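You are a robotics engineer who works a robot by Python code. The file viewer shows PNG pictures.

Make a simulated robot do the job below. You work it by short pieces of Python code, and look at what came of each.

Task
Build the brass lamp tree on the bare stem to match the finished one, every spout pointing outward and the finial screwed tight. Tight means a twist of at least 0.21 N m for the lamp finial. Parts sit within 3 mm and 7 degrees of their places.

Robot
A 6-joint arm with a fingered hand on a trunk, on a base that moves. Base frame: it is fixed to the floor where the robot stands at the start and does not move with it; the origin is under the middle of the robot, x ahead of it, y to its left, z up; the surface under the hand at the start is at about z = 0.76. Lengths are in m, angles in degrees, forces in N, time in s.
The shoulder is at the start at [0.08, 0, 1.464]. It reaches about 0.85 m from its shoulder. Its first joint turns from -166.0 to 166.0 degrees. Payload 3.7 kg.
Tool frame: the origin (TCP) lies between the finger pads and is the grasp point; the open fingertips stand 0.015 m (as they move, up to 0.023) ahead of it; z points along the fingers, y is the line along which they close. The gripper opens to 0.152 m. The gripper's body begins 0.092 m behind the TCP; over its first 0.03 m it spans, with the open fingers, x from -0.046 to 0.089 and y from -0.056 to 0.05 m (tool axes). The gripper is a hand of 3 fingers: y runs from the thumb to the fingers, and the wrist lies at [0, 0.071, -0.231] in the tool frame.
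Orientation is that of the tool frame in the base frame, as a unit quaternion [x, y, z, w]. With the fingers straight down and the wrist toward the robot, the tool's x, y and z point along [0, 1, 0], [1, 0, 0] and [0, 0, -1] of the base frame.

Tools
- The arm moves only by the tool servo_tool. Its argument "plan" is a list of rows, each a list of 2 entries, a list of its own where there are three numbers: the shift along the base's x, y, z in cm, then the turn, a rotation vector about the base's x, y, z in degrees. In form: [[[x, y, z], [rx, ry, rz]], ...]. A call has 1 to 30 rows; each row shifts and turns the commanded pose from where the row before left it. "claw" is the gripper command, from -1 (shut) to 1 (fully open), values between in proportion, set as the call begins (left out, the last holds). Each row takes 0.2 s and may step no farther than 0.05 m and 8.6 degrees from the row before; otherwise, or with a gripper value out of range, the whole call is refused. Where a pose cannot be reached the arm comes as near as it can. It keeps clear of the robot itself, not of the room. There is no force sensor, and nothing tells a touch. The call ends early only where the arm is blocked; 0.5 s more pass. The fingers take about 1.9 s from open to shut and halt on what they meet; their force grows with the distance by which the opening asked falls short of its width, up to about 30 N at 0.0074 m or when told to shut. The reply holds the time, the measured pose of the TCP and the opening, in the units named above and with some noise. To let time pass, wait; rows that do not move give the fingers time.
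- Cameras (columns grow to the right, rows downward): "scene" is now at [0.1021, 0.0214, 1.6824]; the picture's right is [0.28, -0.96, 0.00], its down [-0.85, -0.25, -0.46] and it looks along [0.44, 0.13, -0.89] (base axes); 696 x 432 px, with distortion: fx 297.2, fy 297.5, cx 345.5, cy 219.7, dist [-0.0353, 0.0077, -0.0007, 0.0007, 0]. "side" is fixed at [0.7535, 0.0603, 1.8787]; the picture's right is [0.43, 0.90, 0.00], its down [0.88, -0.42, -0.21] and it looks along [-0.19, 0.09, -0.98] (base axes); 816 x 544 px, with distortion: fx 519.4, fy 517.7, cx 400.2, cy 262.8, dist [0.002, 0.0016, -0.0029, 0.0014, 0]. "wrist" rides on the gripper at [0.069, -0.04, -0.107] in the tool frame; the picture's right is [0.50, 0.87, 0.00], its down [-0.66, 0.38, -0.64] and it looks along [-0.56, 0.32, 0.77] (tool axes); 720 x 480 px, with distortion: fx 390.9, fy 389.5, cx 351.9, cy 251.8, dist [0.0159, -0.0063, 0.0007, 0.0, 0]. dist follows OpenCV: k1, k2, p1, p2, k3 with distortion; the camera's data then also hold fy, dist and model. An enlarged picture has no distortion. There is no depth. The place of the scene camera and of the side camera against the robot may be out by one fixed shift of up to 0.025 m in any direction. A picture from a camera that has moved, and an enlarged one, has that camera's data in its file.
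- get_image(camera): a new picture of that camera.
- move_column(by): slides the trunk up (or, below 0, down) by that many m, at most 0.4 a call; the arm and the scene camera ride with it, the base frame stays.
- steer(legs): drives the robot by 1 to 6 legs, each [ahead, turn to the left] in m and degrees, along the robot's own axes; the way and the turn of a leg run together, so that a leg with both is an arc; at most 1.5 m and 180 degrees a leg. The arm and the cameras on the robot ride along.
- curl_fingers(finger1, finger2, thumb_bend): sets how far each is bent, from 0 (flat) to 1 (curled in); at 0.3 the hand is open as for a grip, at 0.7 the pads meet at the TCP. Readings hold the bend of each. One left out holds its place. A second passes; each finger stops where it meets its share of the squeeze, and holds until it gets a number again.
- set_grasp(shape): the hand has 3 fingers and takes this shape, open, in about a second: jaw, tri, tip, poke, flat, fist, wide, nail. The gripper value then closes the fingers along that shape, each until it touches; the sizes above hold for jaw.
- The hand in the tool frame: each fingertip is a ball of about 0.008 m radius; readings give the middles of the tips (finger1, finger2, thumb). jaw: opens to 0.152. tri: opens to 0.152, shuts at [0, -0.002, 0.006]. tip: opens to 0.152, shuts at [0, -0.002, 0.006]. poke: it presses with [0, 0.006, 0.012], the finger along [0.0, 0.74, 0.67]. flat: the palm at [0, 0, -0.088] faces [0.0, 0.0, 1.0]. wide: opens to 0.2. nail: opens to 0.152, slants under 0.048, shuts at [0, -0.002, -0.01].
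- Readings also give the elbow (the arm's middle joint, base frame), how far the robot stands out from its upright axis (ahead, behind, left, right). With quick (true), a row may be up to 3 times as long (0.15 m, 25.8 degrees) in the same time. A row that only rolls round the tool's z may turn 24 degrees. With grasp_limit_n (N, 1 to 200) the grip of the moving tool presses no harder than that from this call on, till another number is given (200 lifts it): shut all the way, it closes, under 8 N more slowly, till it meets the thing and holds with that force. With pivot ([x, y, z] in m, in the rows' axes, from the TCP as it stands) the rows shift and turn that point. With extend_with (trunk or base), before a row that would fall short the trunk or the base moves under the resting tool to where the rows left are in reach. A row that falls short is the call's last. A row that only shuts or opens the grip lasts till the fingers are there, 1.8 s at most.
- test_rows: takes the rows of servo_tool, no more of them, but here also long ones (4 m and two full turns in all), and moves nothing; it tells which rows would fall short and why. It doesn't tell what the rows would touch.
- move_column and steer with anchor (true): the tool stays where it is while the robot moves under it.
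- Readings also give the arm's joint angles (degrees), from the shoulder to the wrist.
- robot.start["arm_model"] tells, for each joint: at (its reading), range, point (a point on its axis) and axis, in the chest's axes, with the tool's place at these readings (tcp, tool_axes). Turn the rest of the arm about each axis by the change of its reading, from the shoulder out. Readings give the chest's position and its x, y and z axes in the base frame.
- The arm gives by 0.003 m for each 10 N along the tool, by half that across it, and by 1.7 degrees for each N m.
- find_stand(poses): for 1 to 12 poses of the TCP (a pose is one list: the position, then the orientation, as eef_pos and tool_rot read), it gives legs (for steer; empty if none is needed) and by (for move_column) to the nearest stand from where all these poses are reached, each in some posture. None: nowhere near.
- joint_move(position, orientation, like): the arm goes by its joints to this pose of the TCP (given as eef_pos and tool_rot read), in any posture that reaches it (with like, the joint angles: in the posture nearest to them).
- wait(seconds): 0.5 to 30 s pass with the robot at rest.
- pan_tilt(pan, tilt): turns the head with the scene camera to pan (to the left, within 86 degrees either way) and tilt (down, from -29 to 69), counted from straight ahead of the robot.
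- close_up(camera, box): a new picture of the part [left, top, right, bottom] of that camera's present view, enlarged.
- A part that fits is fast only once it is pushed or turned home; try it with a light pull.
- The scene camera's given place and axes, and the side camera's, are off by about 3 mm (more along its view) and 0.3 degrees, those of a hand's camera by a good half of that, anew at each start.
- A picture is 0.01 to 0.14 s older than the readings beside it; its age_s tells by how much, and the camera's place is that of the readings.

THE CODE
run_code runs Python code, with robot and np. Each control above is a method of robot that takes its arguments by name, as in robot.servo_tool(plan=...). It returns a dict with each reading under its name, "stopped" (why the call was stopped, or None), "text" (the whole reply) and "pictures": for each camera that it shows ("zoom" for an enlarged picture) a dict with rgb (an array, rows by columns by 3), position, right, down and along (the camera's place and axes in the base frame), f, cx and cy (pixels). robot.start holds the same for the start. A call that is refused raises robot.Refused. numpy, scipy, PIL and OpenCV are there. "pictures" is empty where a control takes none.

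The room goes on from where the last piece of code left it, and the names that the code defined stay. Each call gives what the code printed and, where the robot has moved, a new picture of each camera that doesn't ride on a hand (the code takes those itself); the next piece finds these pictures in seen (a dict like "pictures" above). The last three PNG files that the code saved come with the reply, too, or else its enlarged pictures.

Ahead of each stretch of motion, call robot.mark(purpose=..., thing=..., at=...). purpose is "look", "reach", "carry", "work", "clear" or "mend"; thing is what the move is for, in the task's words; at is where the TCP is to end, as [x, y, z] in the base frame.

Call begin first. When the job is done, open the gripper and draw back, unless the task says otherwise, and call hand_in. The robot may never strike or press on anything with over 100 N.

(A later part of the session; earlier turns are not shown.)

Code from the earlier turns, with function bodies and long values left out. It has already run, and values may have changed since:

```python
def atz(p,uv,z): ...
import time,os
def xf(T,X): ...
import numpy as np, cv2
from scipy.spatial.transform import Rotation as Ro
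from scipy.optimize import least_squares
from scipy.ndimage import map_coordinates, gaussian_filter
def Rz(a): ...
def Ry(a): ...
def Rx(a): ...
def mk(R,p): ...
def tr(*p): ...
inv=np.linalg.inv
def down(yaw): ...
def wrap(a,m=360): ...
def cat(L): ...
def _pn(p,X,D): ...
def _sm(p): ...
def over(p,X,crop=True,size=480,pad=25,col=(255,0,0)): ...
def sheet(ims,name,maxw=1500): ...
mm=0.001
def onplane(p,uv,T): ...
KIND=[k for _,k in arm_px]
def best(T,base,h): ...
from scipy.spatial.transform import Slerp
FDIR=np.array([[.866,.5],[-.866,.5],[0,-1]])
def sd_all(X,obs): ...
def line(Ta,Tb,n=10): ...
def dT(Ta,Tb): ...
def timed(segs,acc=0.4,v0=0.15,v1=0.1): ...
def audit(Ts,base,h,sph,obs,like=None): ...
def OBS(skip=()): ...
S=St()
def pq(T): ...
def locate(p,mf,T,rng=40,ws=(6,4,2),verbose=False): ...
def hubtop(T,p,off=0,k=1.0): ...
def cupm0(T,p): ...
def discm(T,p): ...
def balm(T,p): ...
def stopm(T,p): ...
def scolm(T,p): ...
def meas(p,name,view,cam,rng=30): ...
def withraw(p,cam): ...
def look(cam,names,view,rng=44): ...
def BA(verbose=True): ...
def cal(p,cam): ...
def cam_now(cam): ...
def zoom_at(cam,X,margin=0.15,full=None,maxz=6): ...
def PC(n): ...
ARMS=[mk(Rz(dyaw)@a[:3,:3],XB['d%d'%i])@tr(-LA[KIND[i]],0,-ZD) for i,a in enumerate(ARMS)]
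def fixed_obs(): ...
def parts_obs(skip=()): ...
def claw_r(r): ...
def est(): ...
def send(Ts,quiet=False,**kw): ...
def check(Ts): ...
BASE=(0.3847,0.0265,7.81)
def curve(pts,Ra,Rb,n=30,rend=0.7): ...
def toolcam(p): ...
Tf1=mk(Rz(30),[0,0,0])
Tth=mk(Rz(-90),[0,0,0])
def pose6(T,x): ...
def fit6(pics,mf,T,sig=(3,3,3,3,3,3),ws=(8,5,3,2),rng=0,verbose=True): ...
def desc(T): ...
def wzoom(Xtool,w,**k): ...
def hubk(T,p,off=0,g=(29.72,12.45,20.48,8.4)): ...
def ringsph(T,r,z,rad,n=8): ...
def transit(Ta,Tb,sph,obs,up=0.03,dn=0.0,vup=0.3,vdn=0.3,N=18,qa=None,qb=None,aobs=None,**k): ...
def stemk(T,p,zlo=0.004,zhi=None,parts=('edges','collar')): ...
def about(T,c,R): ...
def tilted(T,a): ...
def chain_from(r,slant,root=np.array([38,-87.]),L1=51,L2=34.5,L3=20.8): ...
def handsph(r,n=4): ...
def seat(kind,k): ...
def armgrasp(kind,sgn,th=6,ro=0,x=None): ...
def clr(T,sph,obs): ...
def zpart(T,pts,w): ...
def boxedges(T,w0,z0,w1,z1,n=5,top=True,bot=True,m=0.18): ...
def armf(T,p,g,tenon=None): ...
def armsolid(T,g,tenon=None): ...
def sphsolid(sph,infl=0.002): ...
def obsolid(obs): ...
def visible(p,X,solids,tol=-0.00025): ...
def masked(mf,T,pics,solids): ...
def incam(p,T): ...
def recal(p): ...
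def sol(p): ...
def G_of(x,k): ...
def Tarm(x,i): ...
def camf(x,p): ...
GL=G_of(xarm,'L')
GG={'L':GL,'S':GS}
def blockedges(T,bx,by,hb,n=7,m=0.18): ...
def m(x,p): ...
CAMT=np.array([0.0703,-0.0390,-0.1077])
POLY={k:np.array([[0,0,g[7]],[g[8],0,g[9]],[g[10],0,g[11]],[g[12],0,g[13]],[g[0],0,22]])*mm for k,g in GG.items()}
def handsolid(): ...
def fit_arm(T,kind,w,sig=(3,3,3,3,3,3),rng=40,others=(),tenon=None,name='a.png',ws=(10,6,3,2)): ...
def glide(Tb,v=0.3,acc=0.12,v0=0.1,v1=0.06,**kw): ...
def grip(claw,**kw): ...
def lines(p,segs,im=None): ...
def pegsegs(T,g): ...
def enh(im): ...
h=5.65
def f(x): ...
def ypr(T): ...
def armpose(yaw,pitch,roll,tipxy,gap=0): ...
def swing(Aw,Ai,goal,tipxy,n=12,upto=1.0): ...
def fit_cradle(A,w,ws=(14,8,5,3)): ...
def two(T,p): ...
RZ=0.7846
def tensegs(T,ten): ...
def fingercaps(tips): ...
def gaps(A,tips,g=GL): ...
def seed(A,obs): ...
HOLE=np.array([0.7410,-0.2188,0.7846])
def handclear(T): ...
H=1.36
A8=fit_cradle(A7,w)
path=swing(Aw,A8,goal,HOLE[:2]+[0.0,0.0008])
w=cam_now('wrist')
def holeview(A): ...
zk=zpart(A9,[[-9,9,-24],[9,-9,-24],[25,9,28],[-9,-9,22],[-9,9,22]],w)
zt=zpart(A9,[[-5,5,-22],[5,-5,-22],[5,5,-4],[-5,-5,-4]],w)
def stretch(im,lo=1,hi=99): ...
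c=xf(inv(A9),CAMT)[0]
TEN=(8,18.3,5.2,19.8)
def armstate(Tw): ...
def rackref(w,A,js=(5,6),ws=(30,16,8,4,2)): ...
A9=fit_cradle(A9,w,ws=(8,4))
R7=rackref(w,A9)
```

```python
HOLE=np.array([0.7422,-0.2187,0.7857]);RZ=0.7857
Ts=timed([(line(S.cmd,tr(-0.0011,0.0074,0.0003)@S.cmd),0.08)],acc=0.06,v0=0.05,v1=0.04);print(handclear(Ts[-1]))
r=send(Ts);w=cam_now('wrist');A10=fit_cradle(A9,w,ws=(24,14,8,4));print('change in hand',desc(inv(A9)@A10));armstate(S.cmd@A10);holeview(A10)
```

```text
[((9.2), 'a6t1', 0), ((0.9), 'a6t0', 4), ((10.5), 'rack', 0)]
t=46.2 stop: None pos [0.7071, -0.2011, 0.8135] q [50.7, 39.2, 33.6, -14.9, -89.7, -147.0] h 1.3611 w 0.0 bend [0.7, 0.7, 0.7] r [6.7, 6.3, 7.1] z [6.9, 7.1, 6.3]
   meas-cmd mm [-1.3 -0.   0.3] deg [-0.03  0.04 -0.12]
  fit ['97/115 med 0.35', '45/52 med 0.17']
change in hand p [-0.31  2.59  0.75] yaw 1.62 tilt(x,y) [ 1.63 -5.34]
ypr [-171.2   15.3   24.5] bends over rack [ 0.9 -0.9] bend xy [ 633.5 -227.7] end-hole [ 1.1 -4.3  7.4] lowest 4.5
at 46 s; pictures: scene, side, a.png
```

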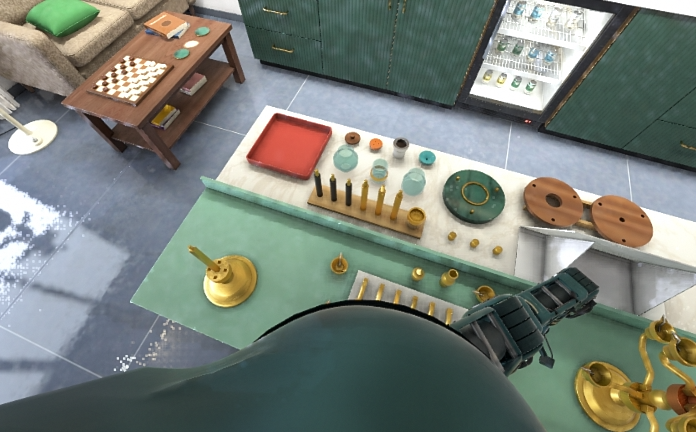

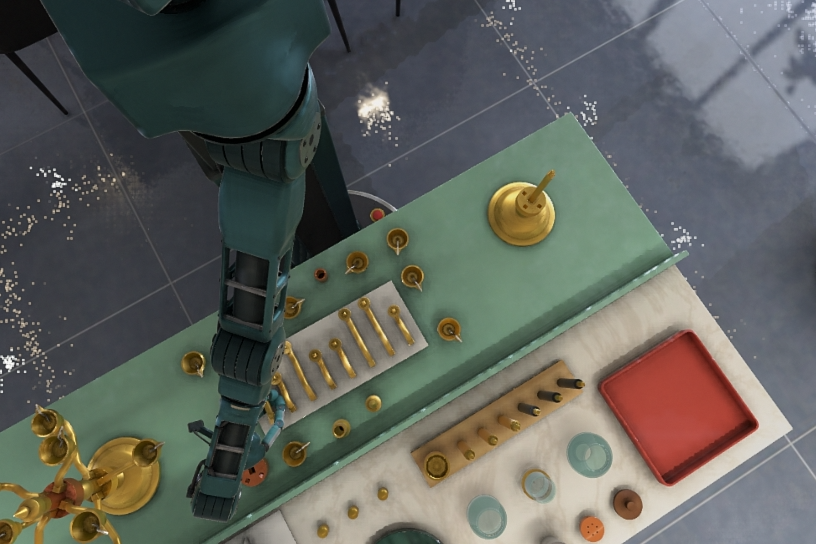

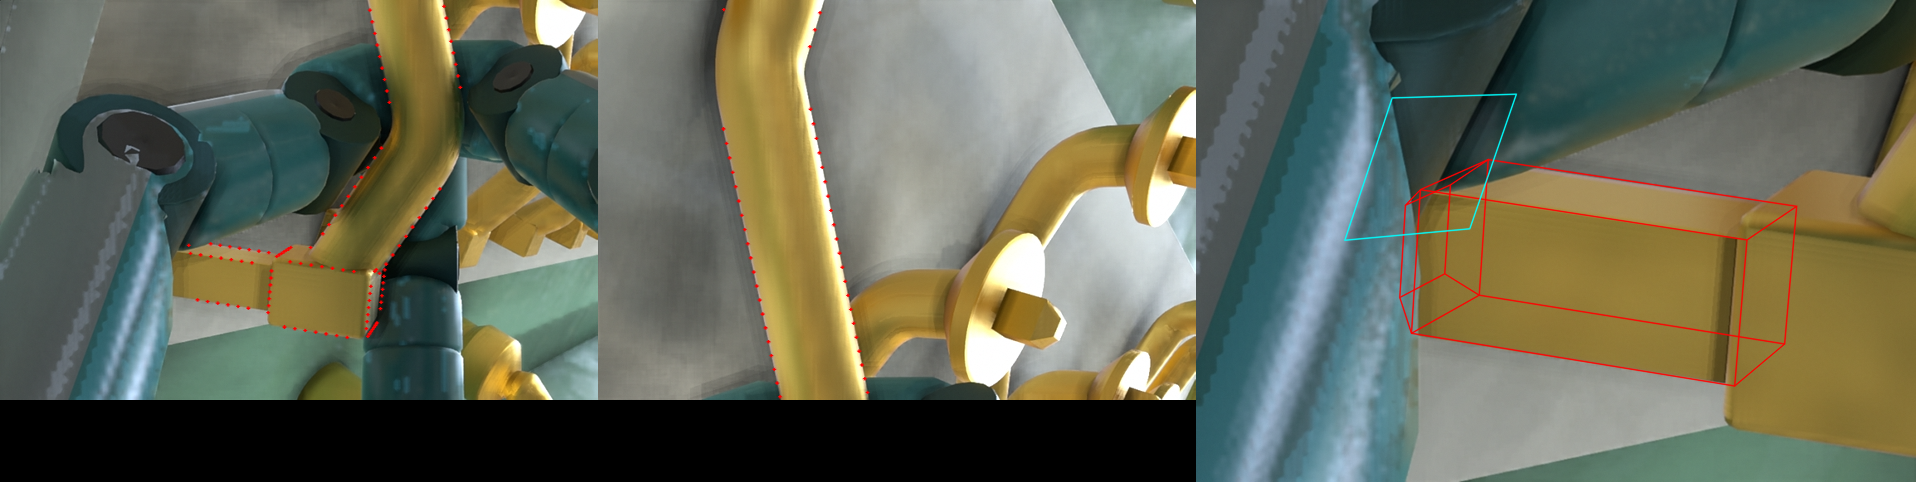

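```python
lib6=r'''
class QS:
    def __init__(s,g,poly,ten,hole,mu_f=0.9,mu_r=0.6,rf=9.2,m=1.7):
        s.g=g;s.poly=poly*1000;s.ten=ten;s.mu_f=mu_f;s.mu_r=mu_r;s.rf=rf;s.w=m;s.hole=hole.copy();s.hole[:3,3]*=1000
        P_=s.poly;vs=[(np.pi*35*np.linalg.norm(P_[i+1]-P_[i]),(P_[i]+P_[i+1])/2) for i in range(4)]+[(np.pi*35*8,np.array([g[0],0,26])),(np.pi*169*3+400,np.array([g[0],0,33])),(144*17-500,np.array([0,0,8.5])),(64*19,np.array([0,0,-9.5]))]
        s.com=sum(v*c for v,c in vs)/sum(v for v,c in vs)
        c=np.array([(1,1),(-1,1),(-1,-1),(1,-1)])/2;s.tv=np.r_[np.c_[c*ten[0],np.full(4,-ten[1])],np.c_[c*ten[2],np.full(4,-ten[3])],np.c_[c*11.5,np.zeros(4)]]
        t=np.linspace(-4.55,4.55,19);s.he=[np.c_[t,0*t+4.55*k,0*t] for k in(1,-1)]+[np.c_[0*t+4.55*k,t,0*t] for k in(1,-1)]
        a,l1,b,l2=ten;N=[];D=[]
        for u in((1,0),(-1,0),(0,1),(0,-1)):
            N.append([u[0],u[1],0]);D.append(a/2);n=np.array([u[0]*(l2-l1),u[1]*(l2-l1),-(a-b)/2]);n=n/np.linalg.norm(n);N.append(n);D.append(n@[u[0]*a/2,u[1]*a/2,-l1])
        N+=[[0,0,-1],[0,0,1]];D+=[l2,0];s.tN=np.array(N,float);s.tD=np.array(D)
    def fpts(s,Th,caps):
        t=np.linspace(0,1,18)[:,None];X=np.array([[c[i]+t*(c[i+1]-c[i]) for i in range(2)] for c in caps]).reshape(6,-1,3)*1000
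        return X@Th[:3,:3].T+Th[:3,3]*1000
    def contacts(s,R,p,X1,X0):
        C=[];Y=(X1-p)@R
        for j in range(4):
            if j<3:
                a=s.poly[j]+(0.15*(s.poly[1]-s.poly[0]) if j==0 else 0);d=s.poly[j+1]-a;q=a+np.clip((Y-a)@d/(d@d),0,1)[...,None]*d;rr=5.9
            else: q=np.clip(Y,[-5,-5,1],[5,5,16]);rr=1.0
            v=q-Y;n=np.linalg.norm(v,axis=-1)+1e-9
            for l in range(6):
                i=n[l].argmin();ph=n[l,i]-rr-s.rf
                if ph<1.5: nn=v[l,i]/n[l,i];C.append((R@(q[l,i]-rr*nn)+p,R@nn,ph,X1[l,i]-X0[l,i],s.mu_f,('f',l,j)))
        z=s.hole[2,3];up=np.array([0,0,1.]);Z=np.zeros(3);Hr=s.hole[:3,:3];Hp=s.hole[:3,3]
        for j in(2,3):
            c=R@s.poly[j]+p
            if c[2]-5.9-z<1.5: C.append((c-5.9*up,up,c[2]-5.9-z,Z,s.mu_r,('b',j)))
        for j,v in enumerate(s.tv@R.T+p):
            h=(v-Hp)@Hr;k=np.abs(h[:2]).argmax();lat=4.55-abs(h[k])
            if lat<0 and lat<h[2] and h[2]<1.5: C.append((v,up,h[2],Z,s.mu_r,('t',j)))
            elif h[2]<0 and lat<1.5: C.append((v,-np.sign(h[k])*Hr[:,k],lat,Z,s.mu_r,('w',j)))
        for j,E in enumerate(s.he):
            W=E@Hr.T+Hp;d=((W-p)@R)@s.tN.T-s.tD;i=d.max(1).argmin();k=d[i].argmax()
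            if d[i,k]<0.6: C.append((W[i],-R@s.tN[k],d[i,k],Z,s.mu_r,('e',j)))
        return C
    def run(s,A,hand,caps,k=4.0):
        R=A[:3,:3].copy();p=A[:3,3]*1000;X0=s.fpts(hand[0],caps[0]);out=[];Nn={}
        for it,(Th,cp) in enumerate(zip(hand,caps)):
            X1=s.fpts(Th,cp)
            for sub in range(3):
                C=s.contacts(R,p,X1,X0);X0=X1;c=R@s.com+p;d=np.zeros(6);M=np.diag([.15]*3+[.15*30**2]*3)*0.5;M[3:,3:]=R@np.diag([12.**2,35**2,35**2])@R.T*0.075
                if C:
                    r=np.array([x[0] for x in C])-c;n=np.array([x[1] for x in C]);ph=np.array([x[2] for x in C]);v=np.array([x[3] for x in C]);mu=np.array([x[4] for x in C])
                    J=np.zeros((len(C),3,6));J[:,:,:3]=np.eye(3);J[:,:,3:]=np.cross(np.eye(3)[None],r[:,None]).transpose(0,2,1)
                    Jn=np.einsum('ci,cij->cj',n,J);Pt=np.eye(3)-n[:,:,None]*n[:,None];Jt=Pt@J;vt=np.einsum('cij,cj->ci',Pt,v)
                    N=np.array([Nn.get(x[5],0.) for x in C]);sl=np.full(len(C),0.01);act=ph<0.02
                    for q in range(25):
                        wt=mu*N/np.maximum(sl,0.002)
                        Hh=M+k*Jn[act].T@Jn[act]+np.einsum('c,cij,cik->jk',wt,Jt,Jt);b=np.array([0,0,-s.w,0,0,0])-k*Jn[act].T@ph[act]+np.einsum('c,cij,ci->j',wt,Jt,vt)
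                        d=np.linalg.solve(Hh,b);gp=ph+Jn@d;act=gp<0;N=0.5*N+0.5*np.minimum(k*np.maximum(-gp,0),20);sl=np.linalg.norm(Jt@d-vt,axis=1)
                    Nn={x[5]:a for x,a in zip(C,N)}
                else: d[2]=-0.5
                f=min(1,0.5/(np.linalg.norm(d[:3])+40*np.linalg.norm(d[3:])+1e-9));d*=f
                Q=Ro.from_rotvec(d[3:]).as_matrix();R=Q@R;p=c+d[:3]+Q@(p-c)
            out.append(mk(R,p*0.001))
        s.N={a:round(float(b),2) for a,b in Nn.items() if b>0.02};return out
def dense(Ts,step=0.15):
    o=[Ts[0]]
    for a,b in zip(Ts[:-1],Ts[1:]):
        d,r=dT(a,b);o+=line(a,b,int(max(1,np.ceil((np.linalg.norm(d)*1000+np.linalg.norm(r)*0.35)/step))))[1:]
    return o
'''
open('lib6.py','w').write(lib6);exec(lib6)
HT_=mk(Rz(3.8),HOLE);caps=fingercaps(S.tips)
T10=S.cmd.copy();T9=tr(0.0011,-0.0074,-0.0003)@T10;T8=path[0]
for muf,mur,rf in[(1.0,0.6,9.2),(0.6,0.6,9.2),(1.0,1.0,8.5),(0.5,1.0,8.5),(1.0,0.3,9.2)]:
    q=QS(GL,POLY['L'],TEN,HT_,muf,mur,rf);t=time.time()
    hp=[T8]*10+dense(path+[T9]);o=q.run(tr(0,0,.001)@T8@A8,hp,[caps]*len(hp));a=ypr(o[-1])
    hp=[T9]*10+dense([T9,T10]);o=q.run(T9@A9,hp,[caps]*len(hp));print(muf,mur,rf,'swing',a,'| rest',ypr(o[9]),'shift',ypr(o[-1]),q.N,round(time.time()-t,1))
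print('seen: swing',ypr(T9@A9),'shift',ypr(T10@A10),q.com)
```

```text
1.0 0.6 9.2 swing [-169.2   13.1  -15.1] | rest [-173.5   13.1   15.1] shift [-168.8   12.7   16.4] {('f', 4, 0): 1.15, ('b', 3): 0.59} 2.6
0.6 0.6 9.2 swing [-170.6   13.1  -14.8] | rest [-173.5   13.1   15.2] shift [-168.8   12.7   16.4] {('f', 4, 0): 1.15, ('b', 3): 0.59} 2.8
1.0 1.0 8.5 swing [-173.1   12.6  -11.4] | rest [-173.6   12.9   17.9] shift [-168.9   12.2   18. ] {('f', 4, 0): 1.26, ('b', 3): 0.53, ('e', 0): 0.02} 2.6
0.5 1.0 8.5 swing [-170.5   12.7   13.3] | rest [-173.6   12.9   17.7] shift [-168.9   12.2   18.1] {('f', 4, 0): 1.28, ('b', 3): 0.52, ('e', 0): 0.02} 2.7
1.0 0.3 9.2 swing [-169.5   13.2  -12.7] | rest [-173.5   13.1   15. ] shift [-168.7   12.8   16.5] {('f', 4, 0): 1.06, ('b', 3): 0.64, ('e', 0): 0.02} 2.6
seen: swing [-173.3   14.4   18.6] shift [-171.2   15.3   24.5] [57.402   0.     14.3865]
at 46 s; pictures: none, as the robot has not moved
```

```python
Aw=T10@A10
def stand(roll):
    """arm standing on its tenon end at the hole's edge and on its outer bend"""
    b0=xf(Aw,POLY['L'][3])[0];e0=xf(Aw,[0,0,-0.0198])[0]
    def f(x):
        T=mk(Rz(x[3])@Ry(x[4])@Rx(roll),x[:3]*mm);b=xf(T,POLY['L'][2:4]);e=xf(T,[0,0,-0.0198])[0]
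        return 1000*np.array([b[:,2].min()-0.0059-RZ+0.0005,b[1,1]-(b0[1]-0.0059*np.radians(24.5-roll)),b[1,0]-b0[0],e[1]-e0[1],e[2]-RZ-0.0003])
    s=least_squares(f,np.r_[Aw[:3,3]*1000,ypr(Aw)[:2]]);x=s.x;return mk(Rz(x[3])@Ry(x[4])@Rx(roll),x[:3]*mm)
for r_ in(24.5,12,4): armstate(stand(r_))
def sidegaps(Th,A,caps):
    f=armsolid(A,GL,TEN);o=[];t=np.linspace(0,1,12)[:,None]
    for Pp in caps:
        X=xf(Th,np.r_[Pp[0]+t*(Pp[1]-Pp[0]),Pp[1]+t*(Pp[2]-Pp[1])]);d=f(X)*1000-9.2;o.append(-np.log(np.exp(-d*4).sum())/4)
    return np.array(o)
NB=[o for o in OBS(('a7',)) if o[0].startswith('a6')]+[('rack','b',mk(Rz(3.87),[0.6746,-0.063,RZ-0.0132]),np.array([0.080,0.1895,0.0132]))]
def envgap(Th,caps):
    t=np.linspace(0,1,8)[:,None];X=xf(Th,np.concatenate([Pp[i]+t*(Pp[i+1]-Pp[i]) for Pp in caps for i in range(3)]));return (sd_all(X,NB).min(0)*1000-10)
Au=stand(4);yaw_u=ypr(Au)[0]
Rfin=Rz(yaw_u)@Ry(24)@down(-90)@Rx(-6)
sl=Slerp([0,1],Ro.from_matrix([T10[:3,:3],Rfin]));plan=[];p_=T10[:3,3]*1000
for s_ in np.linspace(0,1,15):
    roll=np.interp(s_,[0,0.07,0.65,1],[24.5,24.5,4,4]);A=stand(roll);R_=sl(np.interp(s_,[0,0.07,1],[0,0,1])).as_matrix()
    def f(p):
        Th=mk(R_,p*mm);g=sidegaps(Th,A,caps);c=xf(inv(A),xf(Th,[0,0,0.0065]))[0]*1000
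        return np.r_[3*min(g[:2]),g[2]-2.0,0.3*(c[0]-np.interp(s_,[0,1],[x_start,36])),2*np.minimum(envgap(Th,caps)-1.5,0),0.05*(p-p_)]
    if s_==0: x_start=xf(inv(Aw),xf(T10,[0,0,0.0065]))[0][0]*1000;plan.append(T10);continue
    p_=least_squares(f,p_).x;Th=mk(R_,p_*mm);plan.append(Th);e=envgap(Th,caps)
    print('%.2f'%s_,'roll %.0f'%roll,p_.round(1),'gaps',sidegaps(Th,A,caps).round(1),'env',e.min().round(1),NB[e.argmin()][0],'tips in arm',(xf(inv(A),xf(Th,[0,0,0.0065]))[0]*1000).round(0),int(best(Th,BASE,H)))
```

```text
ypr [-171.2   12.    24.5] bends over rack [-0.1 -0.5] bend xy [ 633.5 -227.7] end-hole [ 1.  -4.3  1.5] lowest -1.3
ypr [-173.8   13.    12. ] bends over rack [-0.  -0.5] bend xy [ 633.5 -229. ] end-hole [ 1.  -4.5  1.5] lowest -0.8
ypr [-175.6   13.3    4. ] bends over rack [ 0.  -0.5] bend xy [ 633.5 -229.8] end-hole [ 0.9 -4.7  1.6] lowest -0.5
0.07 roll 24 [ 707.1 -202.1  810.7] gaps [-0.7  0.6  0.2] env 0.7 a6t0 tips in arm [ 30. -17.  18.] 1
0.14 roll 22 [ 708.4 -202.9  808.7] gaps [0.  0.7 2. ] env 1.7 a6t0 tips in arm [ 29. -18.  14.] 18
0.21 roll 19 [ 708.  -205.   808.8] gaps [0.  0.7 2. ] env 3.9 rack tips in arm [ 30. -17.  13.] 21
0.29 roll 17 [ 707.5 -207.   808.8] gaps [0. 1. 2.] env 4.0 rack tips in arm [ 30. -16.  11.] 21
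0.36 roll 14 [ 706.9 -209.   808.9] gaps [0.  1.4 2. ] env 4.1 rack tips in arm [ 31. -15.  10.] 22
0.43 roll 12 [ 706.3 -210.9  808.7] gaps [0.  1.6 2. ] env 4.0 rack tips in arm [ 31. -14.   8.] 23
0.50 roll 9 [ 705.8 -212.8  808.2] gaps [0.  1.6 2. ] env 3.7 rack tips in arm [ 32. -13.   7.] 25
0.57 roll 7 [ 705.2 -214.7  807.6] gaps [0.  1.5 2. ] env 3.3 rack tips in arm [ 33. -12.   6.] 25
0.64 roll 4 [ 704.7 -216.6  806.9] gaps [0.  1.2 2. ] env 2.9 rack tips in arm [ 33. -10.   4.] 25
0.71 roll 4 [ 703.9 -217.5  806.2] gaps [0.  0.6 2. ] env 2.5 rack tips in arm [34. -9.  3.] 26
0.79 roll 4 [ 703.2 -218.3  805.4] gaps [0. 0. 2.] env 2.1 rack tips in arm [34. -8.  3.] 26
0.86 roll 4 [ 703.  -218.4  804.8] gaps [ 0.8 -0.   1.9] env 1.5 rack tips in arm [34. -8.  2.] 27
0.93 roll 4 [ 704.1 -218.   805.1] gaps [ 2.  -0.   1.3] env 1.3 rack tips in arm [33. -8.  2.] 27
1.00 roll 4 [ 705.1 -217.7  805.3] gaps [ 3.1 -0.1  0.8] env 1.2 rack tips in arm [31. -8.  2.] 27
at 46 s; pictures: none, as the robot has not moved
```

```python
plan[1]=tr(0,-0.0003,-0.0008)@plan[1]
hp=[T10]*6+dense(plan,0.2)
for muf,mur,rf,dz in[(1.0,0.6,9.2,0),(0.5,0.4,9.2,0),(1.2,1.0,8.5,0),(1.2,0.3,9.2,0),(1.0,0.6,10,0),(1.0,0.6,8.2,-0.001),(1.0,0.3,8.5,-0.001)]:
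    q=QS(GL,POLY['L'],TEN,HT_,muf,mur,rf);cp=[c+[0,0,-dz] for c in caps];o=q.run(T10@A10,hp,[cp]*len(hp))
    print(muf,mur,rf,'roll',[int(ypr(a)[2]) for a in o[5::len(o)//10]],end=' ');armstate(o[-1])
```

```text
1.0 0.6 9.2 roll [15, 19, 16, 12, 6, 0, -5, -9, -10, -7] ypr [-175.    12.6   -3.9] bends over rack [-0.  -0.2] bend xy [ 632.4 -230.7] end-hole [-0.6 -0.5  0.4] lowest -1.6
0.5 0.4 9.2 roll [15, 18, 16, 12, 6, 0, -4, -6, -5, -3] ypr [-175.3   12.4   -2.8] bends over rack [-0.  -0.1] bend xy [ 634.2 -229.5] end-hole [ 1.3 -0.4  0.1] lowest -1.9
1.2 1.0 8.5 roll [17, 18, 17, 13, 10, 6, 2, -1, -3, -2] ypr [-176.7    9.6   -4. ] bends over rack [1.1 2.1] bend xy [ 633.9 -227.1] end-hole [ 0.8 -0.1 -2.9] lowest -4.8
1.2 0.3 9.2 roll [15, 18, 16, 12, 6, 0, -5, -10, -11, -9] ypr [-176.1   13.2   -5.7] bends over rack [ 0.2 -0.2] bend xy [ 631.  -230.8] end-hole [-1.8 -1.7  1.7] lowest -0.5
1.0 0.6 10 roll [13, 8, 5, -5, -4, 18, 28, 35, 41, 45] ypr [171.8  17.1  48.1] bends over rack [ 3.5 -0.1] bend xy [ 632.3 -225.4] end-hole [ -7.  -43.4  18.3] lowest 14.4
1.0 0.6 8.2 roll [24, 27, 24, 20, 17, 14, 11, 8, 7, 7] ypr [-174.7   13.1    6.9] bends over rack [ 0.2 -0.2] bend xy [ 633.7 -229.7] end-hole [ 1.1 -4.3  1.6] lowest -0.6
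1.0 0.3 8.5 roll [19, 21, 19, 15, 11, 6, 1, -4, -5, -3] ypr [-175.9    9.9   -3.3] bends over rack [-0.1  0.8] bend xy [ 633.9 -228.3] end-hole [ 0.8 -0.2 -3.6] lowest -5.5
at 46 s; pictures: none, as the robot has not moved
```

```python
robot.mark(purpose='mend',thing='long arm, stand it upright',at=pq(plan[-1])[0])
seg1=plan[:8];Ts=timed([(seg1[:3],0.2),(seg1[2:],0.35)],acc=0.08,v0=0.06,v1=0.08);audit(Ts,BASE,H,handsph(0.008),OBS(('a7',)),S.q)
r=send(Ts);w=cam_now('wrist');A11=fit_cradle(inv(S.cmd)@stand(11),w,ws=(36,22,12,6));armstate(S.cmd@A11);holeview(A11);print(sidegaps(S.cmd,S.cmd@A11,fingercaps(S.tips)))
```

```text
rows 14 margin 21 q4min 33 q2min 15 maxdq 5 tilt 50 zmax 0.813 {'a6t0': '-1@0', 'a6t1': '-1@0', 'rack': '3@5', 'a6b': '4@1', 'a6d': '8@14'}
t=49.4 stop: None pos [0.7035, -0.2126, 0.8083] q [56.6, 14.6, 84.2, -8.5, -88.6, -147.1] h 1.3611 w 0.0 bend [0.71, 0.7, 0.7] r [6.0, 6.3, 6.2] z [7.2, 7.1, 5.7]
   meas-cmd mm [-2.3  0.2  0.1] deg [ 0.1  -0.04  0.1 ]
  fit ['49/99 med 0.68', '39/71 med 0.18']
ypr [-172.4    8.8   15.3] bends over rack [0.7 2. ] bend xy [ 634.8 -229.5] end-hole [ 1.7 -3.9 -3.7] lowest -6.0
[-2.6918 -2.3787 -1.9927]
at 49 s; pictures: scene, side, a.png
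```

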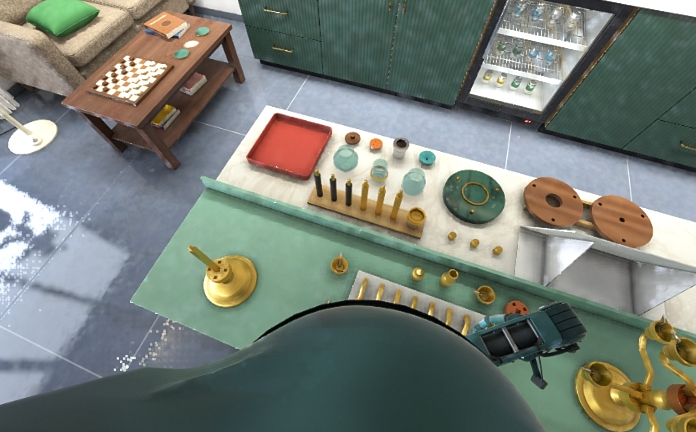

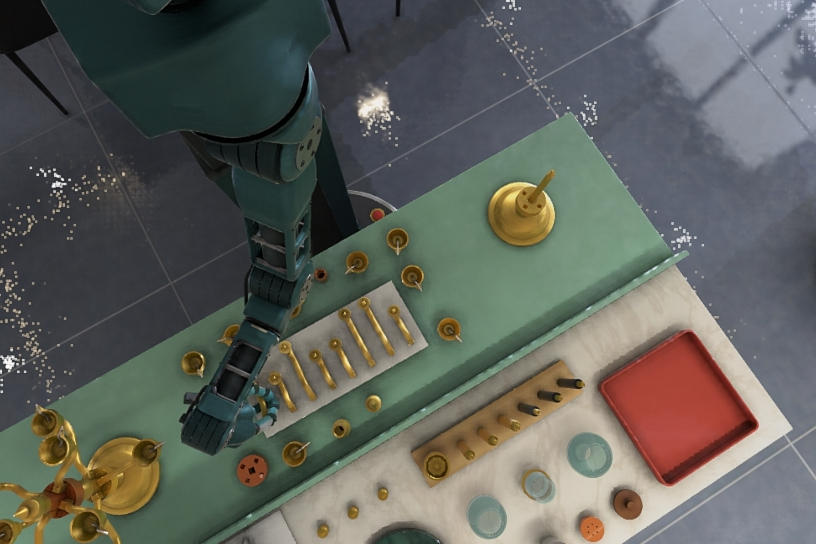

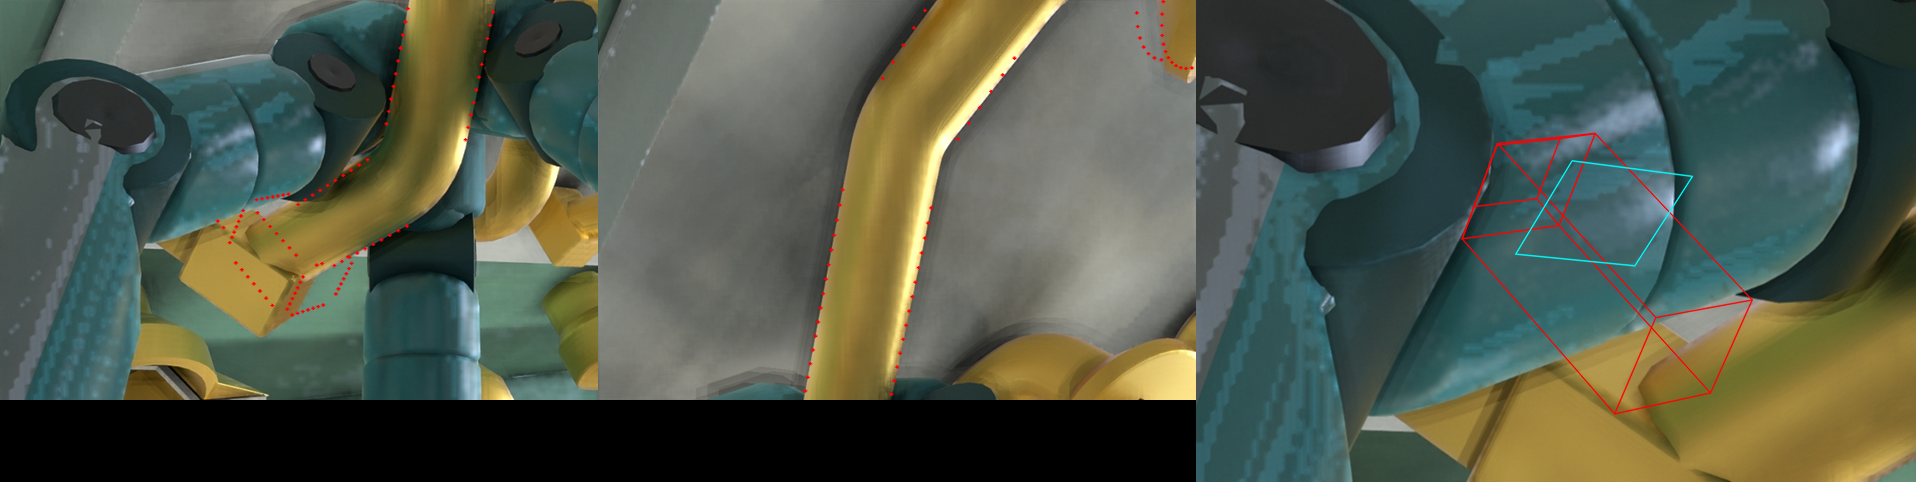

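```python
zk=toolcam(robot.close_up(camera='wrist',box=[210,190,390,330])['pictures']['zoom']);sheet([stretch(zk['rgb']),w['rgb']],'a.png')
```

```text
at 49 s; pictures: a.png
```

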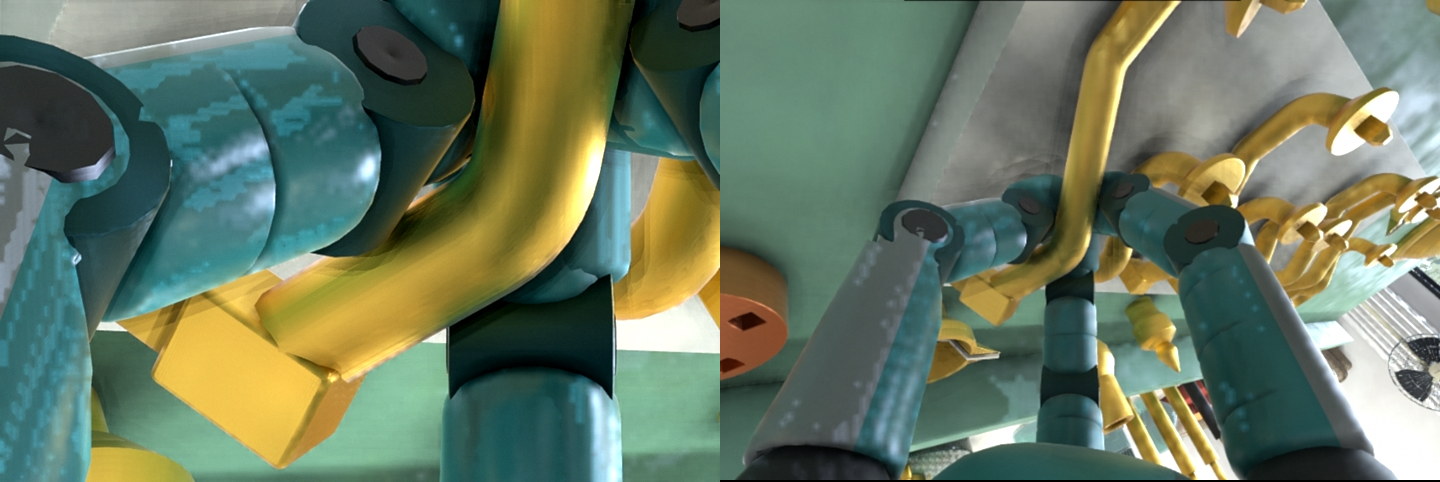

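```python
wt=toolcam(w)
ob=[(zk,X,np.array(uv,float)) for X,uv in [((h,h,17),(330,372)),((h,h,0),(196,298)),((-h,h,0),(152,376)),((-h,h,17),(280,468)),((-h,-h,17),(338,432)),((h,-h,0),(268,270)),((28.7,0,23.6),(520,215))]]+[(wt,(82.7,0,5.6),np.array((1108-720,58.)))]
def fit_cradle(A,w,ws=(14,8,5,3)):
    za=zpart(A,[[-9,9,-20],[-9,-9,20],[-9,9,20],[-9,-9,-20],[45,9,25],[45,-9,10]],w);zb=zpart(A,[[45,9,25],[80,-9,-3],[128,15,30],[128,-15,45],[100,0,45]],w)
    zb=toolcam(robot.close_up(camera='wrist',box=[300,0,600,200])['pictures']['zoom'])
    mf0=lambda T,p:armf(T,p,GL,TEN)
    for it in range(2):
        mf=masked(mf0,A,[za,zb],[armsolid(A,GL,TEN)]+([handsolid()] if S.rt.min()>0.011 else [sphsolid(handsph(S.rt)[[3,4,5,6,7,8,9,23,24,25,26,27,28,29]],0)]))
        A,sd=fit6([za,zb],mf,A,sig=(3,3,3,4,4,4),ws=ws if it==0 else (4,2),verbose=it==1)
    S.ims=[over(p,mf(A,p)[0],crop=False,size=400) for p in(za,zb)];sheet(S.ims,'a.png');S.zs=[za,zb];return A
A11=fit_cradle(seed(A11,ob),w,ws=(10,6,3));armstate(S.cmd@A11);print(sidegaps(S.cmd,S.cmd@A11,fingercaps(S.tips)));R7=rackref(w,A11)
print((xf(S.cmd@A11,np.r_[POLY['L'],[[0.115,0,0.032]]])-HOLE)*1000,'tips',(xf(S.cmd,S.tips)-HOLE)*1000)
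```

```text
seed res 13.4
  fit ['63/93 med 0.44', '88/119 med 0.23']
ypr [179.5  14.2  32.1] bends over rack [-0.1 -1.7] bend xy [ 633.6 -225. ] end-hole [  0.1 -22.7   6.2] lowest 3.1
[-0.7888  3.952  -0.384 ]
  fit ['93/112 med 0.39', '219/238 med 0.33']
old seat now p [ 741.77 -219.26  785.13] yaw -176.39 tilt(x,y) [-0.39 -0.11] [0.05 0.21 0.16 0.04 0.06 0.05]
[[  -5.2956   -8.5103   27.9695]
 [ -36.3062    0.0166   33.7224]
 [ -85.0125   -9.1142    5.759 ]
 [-108.5971   -6.2593    4.1709]
 [-119.6011   -0.1189   11.3287]
 [-121.6552    5.2108   19.537 ]] tips [[-42.3765  11.2266  17.6452]
 [-31.3613  11.7187  16.9871]
 [-36.4207   2.8483  14.6531]]
at 49 s; pictures: a.png
```

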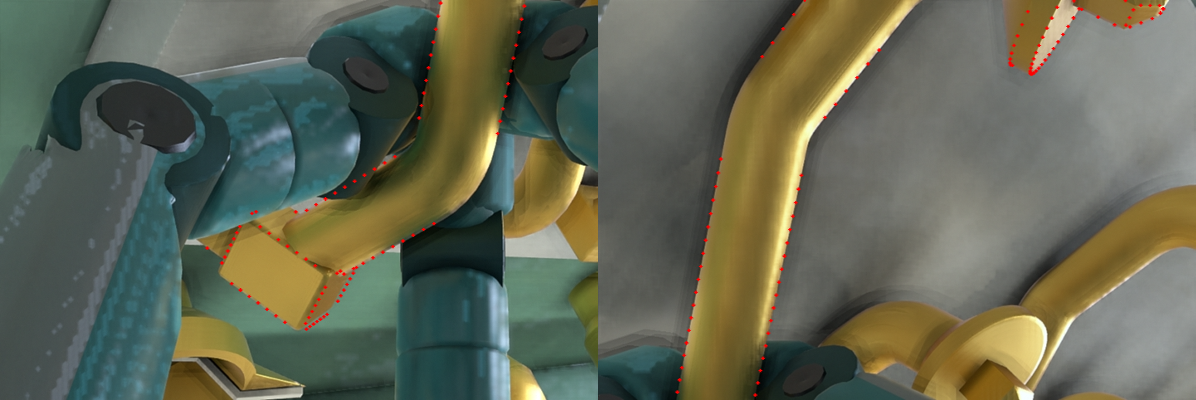

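```python
print('f1',[(onplane(wt,uv,Tf1@tr(0,-0.009,0))*1000).round(1)[[0,2]].tolist() for uv in [(402,190),(485,229)]],chain_from(6,61).round(1).tolist())
print('th',[(onplane(wt,uv,Tth@tr(0,0.009,0))*1000).round(1)[[0,2]].tolist() for uv in [(307,207),(203,225)]],chain_from(6.2,43).round(1).tolist())
import shutil;print(shutil.which('gcc'),shutil.which('cc'))
T11=S.cmd.copy();path11=seg1
for nm,T_,A_ in(('A9',T9,A9),('A10',T10,A10),('A11',T11,A11)):
    f=armsolid(A_,GL,TEN);o=[]
    for Pp in fingercaps(S.tips):
        t=np.linspace(0,1,21)[:,None];o.append([(round(1000*d.min(),1),int(d.argmin())) for d in(f(Pp[0]+t*(Pp[1]-Pp[0])),f(Pp[1]+t*(Pp[2]-Pp[1])))])
    print(nm,str(o).replace('np.float64',''))
```

```text
f1 [[24.0, -7.1], [41.0, -37.9]] [[6.0, 6.0], [24.2, -4.1], [37.3, -36.0], [38.0, -87.0]]
th [[18.7, -12.2], [41.9, -37.0]] [[6.2, 6.0], [20.4, -9.2], [41.9, -36.2], [38.0, -87.0]]
None None
A9 [[((8.1), 10), ((11.8), 0)], [((15.1), 5), ((9.7), 9)], [((9.5), 10), ((12.5), 0)]]
A10 [[((9.4), 10), ((12.5), 0)], [((16.6), 4), ((10.4), 9)], [((9.8), 11), ((12.2), 0)]]
A11 [[((8.7), 9), ((12.2), 0)], [((13.5), 8), ((15.9), 3)], [((9.1), 8), ((12.5), 0)]]
at 49 s; pictures: none, as the robot has not moved
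```

```python
def mkcaps(F_=((6.2,7.1),(24,-7.1),(41,-37.9),(38,-87)),T_=((6.5,6),(18.7,-12.2),(41.9,-37),(38,-87))):
    return [np.array([[a*d[0],a*d[1],b] for a,b in (T_ if k==2 else F_)])*mm for k,d in enumerate(FDIR)]
caps=mkcaps();sw=[T8]*6+dense(path+[T9],0.25);sh=[T9]*6+dense([T9,T10],0.25);un=[T10]*6+dense(path11,0.25)
def brief(T): return '%s e%s'%(ypr(T).round(0).astype(int).tolist(),((xf(T,[0,0,-0.0185])[0]-HOLE)*1000).round(0).astype(int).tolist())
print('seen',brief(T9@A9),brief(T10@A10),brief(T11@A11))
for rf in(9.3,10,10.6):
  for muf,mur in((0.3,0.6),(0.6,0.6),(1,0.5),(1,1),(0.5,1)):
    q=QS(GL,POLY['L'],TEN,HT_,muf,mur,rf)
    print(rf,muf,mur,*[brief(q.run(A_,hp,[caps]*len(hp))[-1]) for A_,hp in((tr(0,0,.001)@T8@A8,sw),(T9@A9,sh),(T10@A10,un))])
```

```text
seen [-173, 14, 19] e[1, -8, 5] [-171, 15, 24] e[1, -4, 7] [180, 14, 32] e[0, -23, 6]
9.3 0.3 0.6 [-170, 15, 4] e[1, 1, 5] [-168, 15, 14] e[1, 3, 6] [-174, 13, 4] e[1, -2, 1]
9.3 0.6 0.6 [-170, 15, 4] e[1, 1, 5] [-169, 15, 14] e[1, 3, 6] [-174, 13, 4] e[1, -2, 2]
9.3 1 0.5 [-170, 15, 4] e[0, 1, 5] [-169, 14, 17] e[2, 2, 4] [-180, 16, 45] e[-4, -31, 15]
9.3 1 1 [-170, 15, 4] e[1, 1, 5] [-169, 14, 17] e[2, 2, 4] [178, 16, 40] e[-2, -30, 13]
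9.3 0.5 1 [-170, 15, 4] e[1, 1, 5] [-168, 15, 13] e[1, 4, 6] [-174, 13, 6] e[1, -3, 2]
10 0.3 0.6 [-170, 15, 2] e[1, 1, 6] [-169, 16, 13] e[2, 3, 7] [-178, 15, 21] e[1, -17, 6]
10 0.6 0.6 [-170, 16, 2] e[1, 1, 6] [-170, 15, 13] e[2, 3, 7] [179, 15, 31] e[0, -25, 10]
10 1 0.5 [-172, 16, -4] e[0, 5, 6] [-170, 14, 17] e[1, 1, 4] [-175, 17, 48] e[-3, -29, 18]
10 1 1 [-171, 16, -2] e[0, 4, 6] [-170, 14, 17] e[2, 1, 4] [-180, 16, 36] e[-1, -27, 12]
10 0.5 1 [-170, 16, 2] e[1, 2, 6] [-169, 16, 13] e[2, 3, 7] [-180, 15, 24] e[2, -20, 8]
10.6 0.3 0.6 [-171, 16, 1] e[1, 1, 7] [-169, 16, 12] e[2, 3, 8] [-179, 16, 21] e[2, -18, 8]
10.6 0.6 0.6 [-171, 16, -1] e[1, 3, 7] [-171, 15, 8] e[2, 5, 6] [-180, 16, 24] e[0, -20, 9]
10.6 1 0.5 [-174, 16, -12] e[-1, 8, 8] [-171, 14, 17] e[1, 1, 4] [-173, 17, 47] e[-2, -28, 18]
10.6 1 1 [-173, 16, -10] e[-1, 7, 8] [-170, 14, 17] e[1, 1, 4] [-179, 16, 31] e[0, -24, 12]
10.6 0.5 1 [-171, 16, 0] e[1, 2, 7] [-170, 16, 12] e[2, 3, 8] [179, 16, 26] e[2, -23, 10]
at 49 s; pictures: none, as the robot has not moved
```

```python
lib6=lib6.replace("np.maximum(sl,0.002)","np.maximum(sl,getattr(s,'eps',0.002))");open('lib6.py','w').write(lib6);exec(lib6)
rng=np.random.default_rng(0);RES=[]
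cases=((tr(0,0,.001)@T8@A8,sw,T9@A9),(T9@A9,sh,T10@A10),(T10@A10,un,T11@A11))
def mkq(v):
    q=QS(GL,POLY['L'],TEN,HT_,v[1],v[2],v[0]);q.com=q.com+[v[3],0,v[4]];q.eps=v[5];return q,[c+[0,0,v[6]*mm*(k==2)] for k,c in enumerate(caps)]
def ev(v):
    q,cp=mkq(v);e=0;o=[]
    for A_,hp,B_ in cases:
        R_=q.run(A_,hp,[cp]*len(hp))[-1];d=wrap(ypr(R_)-ypr(B_));e+=(d[2]/4)**2+(d[0]/2)**2+(d[1]/1.5)**2;o.append(brief(R_))
    return e,o
t=time.time()
while time.time()-t<270:
    v=np.array([rng.uniform(9,10.8),rng.uniform(.3,1.3),rng.uniform(.3,1.1),rng.uniform(-4,8),rng.uniform(0,7),10**rng.uniform(-2.7,-.7),rng.uniform(-1,2)])
    RES.append((*ev(v),v))
RES.sort(key=lambda r:r[0]);print(len(RES))
for e,o,v in RES[:8]: print('%.1f'%e,v.round(3),*o)
```

```text
85
18.6 [10.267  1.121  1.085  6.125  2.969  0.182  1.922] [-171, 15, 5] e[2, -1, 5] [-170, 15, 22] e[4, -3, 7] [-176, 15, 34] e[1, -23, 9]
24.2 [ 9.995  0.894  0.979 -2.254  2.846  0.132 -0.871] [-171, 16, 3] e[2, 1, 6] [-170, 16, 23] e[5, -3, 9] [-177, 16, 37] e[1, -25, 12]
27.4 [10.234  0.95   0.851  0.667  0.946  0.055  0.576] [-170, 15, 1] e[0, 2, 6] [-170, 15, 16] e[3, 0, 7] [-179, 15, 32] e[1, -24, 10]
27.6 [9.902 0.483 0.537 2.893 1.001 0.002 0.302] [-170, 15, 3] e[1, 1, 6] [-169, 15, 14] e[2, 2, 7] [179, 15, 32] e[0, -25, 10]
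31.1 [10.319  0.82   0.67  -0.559  1.604  0.049  1.087] [-171, 15, -1] e[0, 3, 6] [-170, 15, 16] e[3, 0, 7] [-179, 15, 35] e[0, -26, 11]
35.8 [10.468  0.517  0.36   2.613  1.343  0.003  1.32 ] [-171, 15, 0] e[0, 2, 6] [-170, 16, 13] e[2, 2, 7] [179, 16, 38] e[-2, -29, 13]
35.9 [ 9.558  0.786  1.012  7.209  2.505  0.028 -0.034] [-170, 15, 2] e[0, 2, 5] [-169, 15, 17] e[2, 1, 7] [178, 16, 45] e[-2, -32, 15]
36.5 [10.663  0.452  0.772  4.355  0.956  0.008  1.148] [-171, 16, 0] e[1, 2, 6] [-169, 16, 12] e[2, 2, 7] [178, 16, 35] e[0, -28, 12]
at 49 s; pictures: none, as the robot has not moved
```

```python
ENS=[RES[i][2] for i in(0,1,2,3)]
V=xf(T11@A11,[0.036,0,0.021])[0];print(V,ypr(T11@A11))
def mv(T,yaw=0,roll=0,pitch=0,d=(0,0,0),c=None):
    c=V if c is None else c
    return tr(np.array(d)*mm)@about(T,c,Rz(yaw)@Rx(roll)@Ry(-pitch))
def trial(name,wps,A0=None,ens=None,cp_=None):
    hp=[wps[0]]*4+dense(wps,0.3);o=[]
    for v in (ens or ENS):
        q,cp=mkq(v);o.append(q.run(T11@A11 if A0 is None else A0,hp,[cp]*len(hp))[-1])
    print(name,'env %.0f'%min(envgap(T,caps).min() for T in hp[::8]),*[brief(a) for a in o]);return o
trial('yaw20',[T11,mv(T11,20)])
trial('yaw35',[T11,mv(T11,35)])
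trial('yaw20 pitch15',[T11,mv(T11,20,0,15)])
trial('pitch20',[T11,mv(T11,0,0,20)])
trial('pitch-20',[T11,mv(T11,0,0,-20)])
trial('yaw20 roll15',[T11,mv(T11,20,15)])
trial('yaw-25',[T11,mv(T11,-25)])
trial('yaw-25 roll-20',[T11,mv(T11,-25,-20)])
trial('up15',[T11,mv(T11,d=(-6,0,18))])
trial('low4 push',[T11,mv(T11,d=(0,0,-4)),mv(T11,d=(0,-8,-4))]);
```

```text
[ 0.6994 -0.22    0.8155] [179.5  14.2  32.1]
yaw20 env 4 [-168, 16, -5] e[2, 7, 6] [-164, 16, 4] e[2, 5, 6] [-164, 15, 14] e[4, -1, 6] [-164, 15, 4] e[2, 5, 4]
yaw35 env 4 [-160, 18, -33] e[-4, 25, 16] [-155, 18, -17] e[-3, 23, 11] [-154, 16, 2] e[1, 14, 7] [-152, 16, -1] e[-1, 16, 6]
yaw20 pitch15 env 4 [-165, 17, 4] e[5, 4, 8] [-162, 17, 12] e[5, 3, 9] [-161, 16, 16] e[6, 1, 9] [-161, 16, 4] e[3, 8, 7]
pitch20 env 4 [-178, 18, 50] e[1, -31, 21] [-173, 18, 49] e[3, -26, 21] [-172, 18, 46] e[4, -24, 19] [-175, 16, 27] e[4, -16, 11]
pitch-20 env 3 [-177, 13, 21] e[-2, -17, 3] [-173, 13, 21] e[-2, -13, 3] [-174, 13, 18] e[-1, -12, 3] [-175, 13, 6] e[-1, -5, 2]
yaw20 roll15 env 4 [-167, 14, -19] e[-1, 16, 5] [-164, 14, -10] e[-1, 13, 4] [-166, 14, -4] e[0, 8, 3] [-168, 14, -14] e[-1, 13, 4]
yaw-25 env 4 [175, 16, 62] e[-10, -42, 23] [174, 18, 67] e[-12, -43, 27] [173, 16, 56] e[-9, -40, 20] [172, 15, 48] e[-8, -37, 14]
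yaw-25 roll-20 env 4 [174, 19, 77] e[-14, -45, 34] [177, 19, 76] e[-12, -42, 34] [177, 18, 70] e[-11, -42, 30] [175, 17, 61] e[-9, -40, 24]
up15 env 4 [-173, 28, 14] e[-2, -8, 30] [-172, 29, 27] e[-2, -15, 35] [-173, 28, 19] e[-2, -11, 32] [-174, 28, 10] e[-2, -6, 30]
low4 push env 0 [179, 13, 20] e[1, -27, 2] [-177, 13, 22] e[1, -24, 3] [-178, 13, 20] e[1, -24, 2] [179, 13, 0] e[1, -15, 2]
at 49 s; pictures: none, as the robot has not moved
```

```python
HOLE=np.array([0.7418,-0.2185,0.7851]);RZ=0.7851;HT_=mk(Rz(3.8),HOLE);NB[-1]=('rack','b',mk(Rz(3.87),[0.6746,-0.063,RZ-0.0132]),np.array([0.080,0.1895,0.0132]))
def feat(T): return np.r_[wrap(ypr2(T)-[-175,0,0])[[0,2]],(xf(T,[0,0,-0.0185])[0]-HOLE)*1000]
def ypr2(T):
    x=T[:3,0];yaw=np.degrees(np.arctan2(x[1],x[0]));pitch=-np.degrees(np.arcsin(x[2]));R=(Rz(yaw)@Ry(pitch)).T@T[:3,:3];return np.array([yaw,pitch,np.degrees(np.arctan2(R[2,1],R[1,1]))])
def simmove(T0,A0,T1,n=70,ens=(0,1,3)):
    hp=[T0]*3+line(T0,T1,n);o=[]
    for i in ens:
        q,cp=mkq(ENS[i]);o.append(feat(q.run(A0,hp,[cp]*len(hp))[-1]))
    return np.array(o)
def optmove(T0,A0,u,goal,sig,iters=4,n=70,reg=np.array([40,40,40,30,30,30.])):
    c=xf(A0,[0.036,0,0.021])[0];Tf=lambda u:mv(T0,u[0],u[1],u[2],u[3:],c)
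    def res(u,show=False):
        o=simmove(T0,A0,Tf(u),n)
        if show: print(u.round(1),str(o.round(0).astype(int).tolist()),'env %.1f'%envgap(Tf(u),caps).min(),'ik',int(best(Tf(u),BASE,H)))
        return np.r_[(o.mean(0)-goal)/sig,u/reg,min(0,envgap(Tf(u),caps).min()-2)/1.0]
    for it in range(iters):
        r0=res(u,True);st=np.array([3,3,3,1.5,1.5,1.5]);J=np.array([(res(u+st*e)-r0)/(st@e) for e in np.eye(6)]).T
        du=-np.linalg.solve(J.T@J+np.diag(0.05/st**2),J.T@r0);u=u+du/max(1,np.abs(du/st).max()/3)
    res(u,True);return u,Tf(u)
t=time.time();u,Tn=optmove(T11,T11@A11,np.array([8,8,-15,0,5,1.]),np.array([1,1,0.3,0,5]),np.array([1.5,3,.7,.7,1]));print(time.time()-t)
```

```text
[  8.   8. -15.   0.   5.   1.] [[6, 8, -1, 2, 2], [9, 14, 0, 1, 4], [7, -1, -2, 9, 2]] env 4.6 ik 19
[  5.7  10.5 -15.5   1.1   0.5   3. ] [[4, -1, -1, 3, 4], [5, 11, 1, -4, 6], [3, -4, 0, 5, 5]] env 7.7 ik 20
[  5.4  14.9 -17.8   1.9  -1.1   3.6] [[3, -4, 0, 2, 4], [4, 8, 1, -5, 6], [2, -5, 0, 3, 5]] env 8.8 ik 16
[  5.5  17.8 -19.4   2.2  -1.    3.8] [[2, -4, 0, 2, 4], [4, 7, 1, -4, 6], [2, -4, 0, 2, 5]] env 9.4 ik 3
[  5.4  19.6 -20.9   2.5  -0.8   4. ] [[2, -4, 0, 2, 4], [3, 6, 1, -4, 6], [2, -4, 0, 2, 5]] env 9.9 ik -5
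95.4612512588501
at 49 s; pictures: none, as the robot has not moved
```

```python
Tn=mv(T11,7,13,-16,(1.3,0,3.2));Ts=timed([(line(T11,Tn),0.45)],acc=0.15,v0=0.12,v1=0.08);audit(Ts,BASE,H,handsph(0.008),OBS(('a7',)),S.q)
robot.mark(purpose='mend',thing='long arm, back into its rack hole',at=pq(Tn)[0])
r=send(Ts);w=cam_now('wrist');T12=S.cmd.copy()
def search_arm(w,Aw0,rolls=range(-15,36,4),dys=range(-8,9,2),dxs=(-2,0,2),yaws=(-3,0,3)):
    """coarse search of a leaning arm: turn about the line from the bend on the fingers to the outer bend"""
    wt=toolcam(w);im=_sm(wt);s=gaussian_filter(im,(1.2,1.2,0));gx,gy=np.gradient(s,axis=1),np.gradient(s,axis=0);rgb=wt['rgb'].astype(float);brass=gaussian_filter(((rgb[...,0]-rgb[...,2])>45).astype(float),1)
    a,b=xf(Aw0,[[0.036,0,0.021],[0.106,0,0.0106]]);ax=(b-a)/np.linalg.norm(b-a);out=[];Ti=inv(S.cmd);hs_=sphsolid(handsph(S.rt)[[3,4,5,6,7,8,9,23,24,25,26,27,28,29]],0)
    for ro in rolls:
        A1=about(Aw0,a,Ro.from_rotvec(ax*ro,degrees=True).as_matrix());X,D=armf(Ti@A1,wt,GL,TEN);ok=visible(wt,X,[armsolid(Ti@A1,GL,TEN),hs_]);X,D=xf(inv(Ti@A1),X[ok]),D[ok]
        for yw in yaws:
          for dx in dxs:
            for dy in dys:
                A2=Ti@tr(dx*mm,dy*mm,0)@about(A1,a,Rz(yw));u,n=_pn(wt,xf(A2,X),D);U=np.rint(u).astype(int);k=(U[:,0]>=0)&(U[:,0]<720)&(U[:,1]>=0)&(U[:,1]<480);U=U[k];n=n[k]
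                g=np.linalg.norm(gx[U[:,1],U[:,0]]*n[:,:1]+gy[U[:,1],U[:,0]]*n[:,1:],axis=1);out.append(((np.sqrt(np.minimum(g,12))*(brass[U[:,1],U[:,0]]>0.1)).mean(),A2))
    return max(out,key=lambda o:o[0])[1]
A12=fit_cradle(search_arm(w,armpose(-173,14.3,0,HOLE[:2])),w,ws=(16,10,5,3));armstate(S.cmd@A12);holeview(A12)
```

```text
rows 8 margin 19 q4min 53 q2min 15 maxdq 5 tilt 44 zmax 0.812 {'rack': '4@0', 'a6t1': '7@8', 'a6t0': '7@8', 'a6d': '8@0', 'a6b': '13@8'}
t=51.4 stop: None pos [0.703, -0.2105, 0.8118] q [52.7, 30.8, 53.0, -12.7, -92.5, -152.9] h 1.3611 w 0.0 bend [0.71, 0.7, 0.7] r [6.0, 6.3, 6.2] z [7.2, 7.1, 5.7]
   meas-cmd mm [-0.7  0.1  0. ] deg [-0.1   0.02  0.1 ]
  fit ['78/106 med 0.44', '63/88 med 0.29']
ypr [-177.2   15.4   17. ] bends over rack [-0.  -1.6] bend xy [ 633.  -227.5] end-hole [  1.1 -12.1   5.6] lowest 3.0
at 51 s; pictures: scene, side, a.png
```

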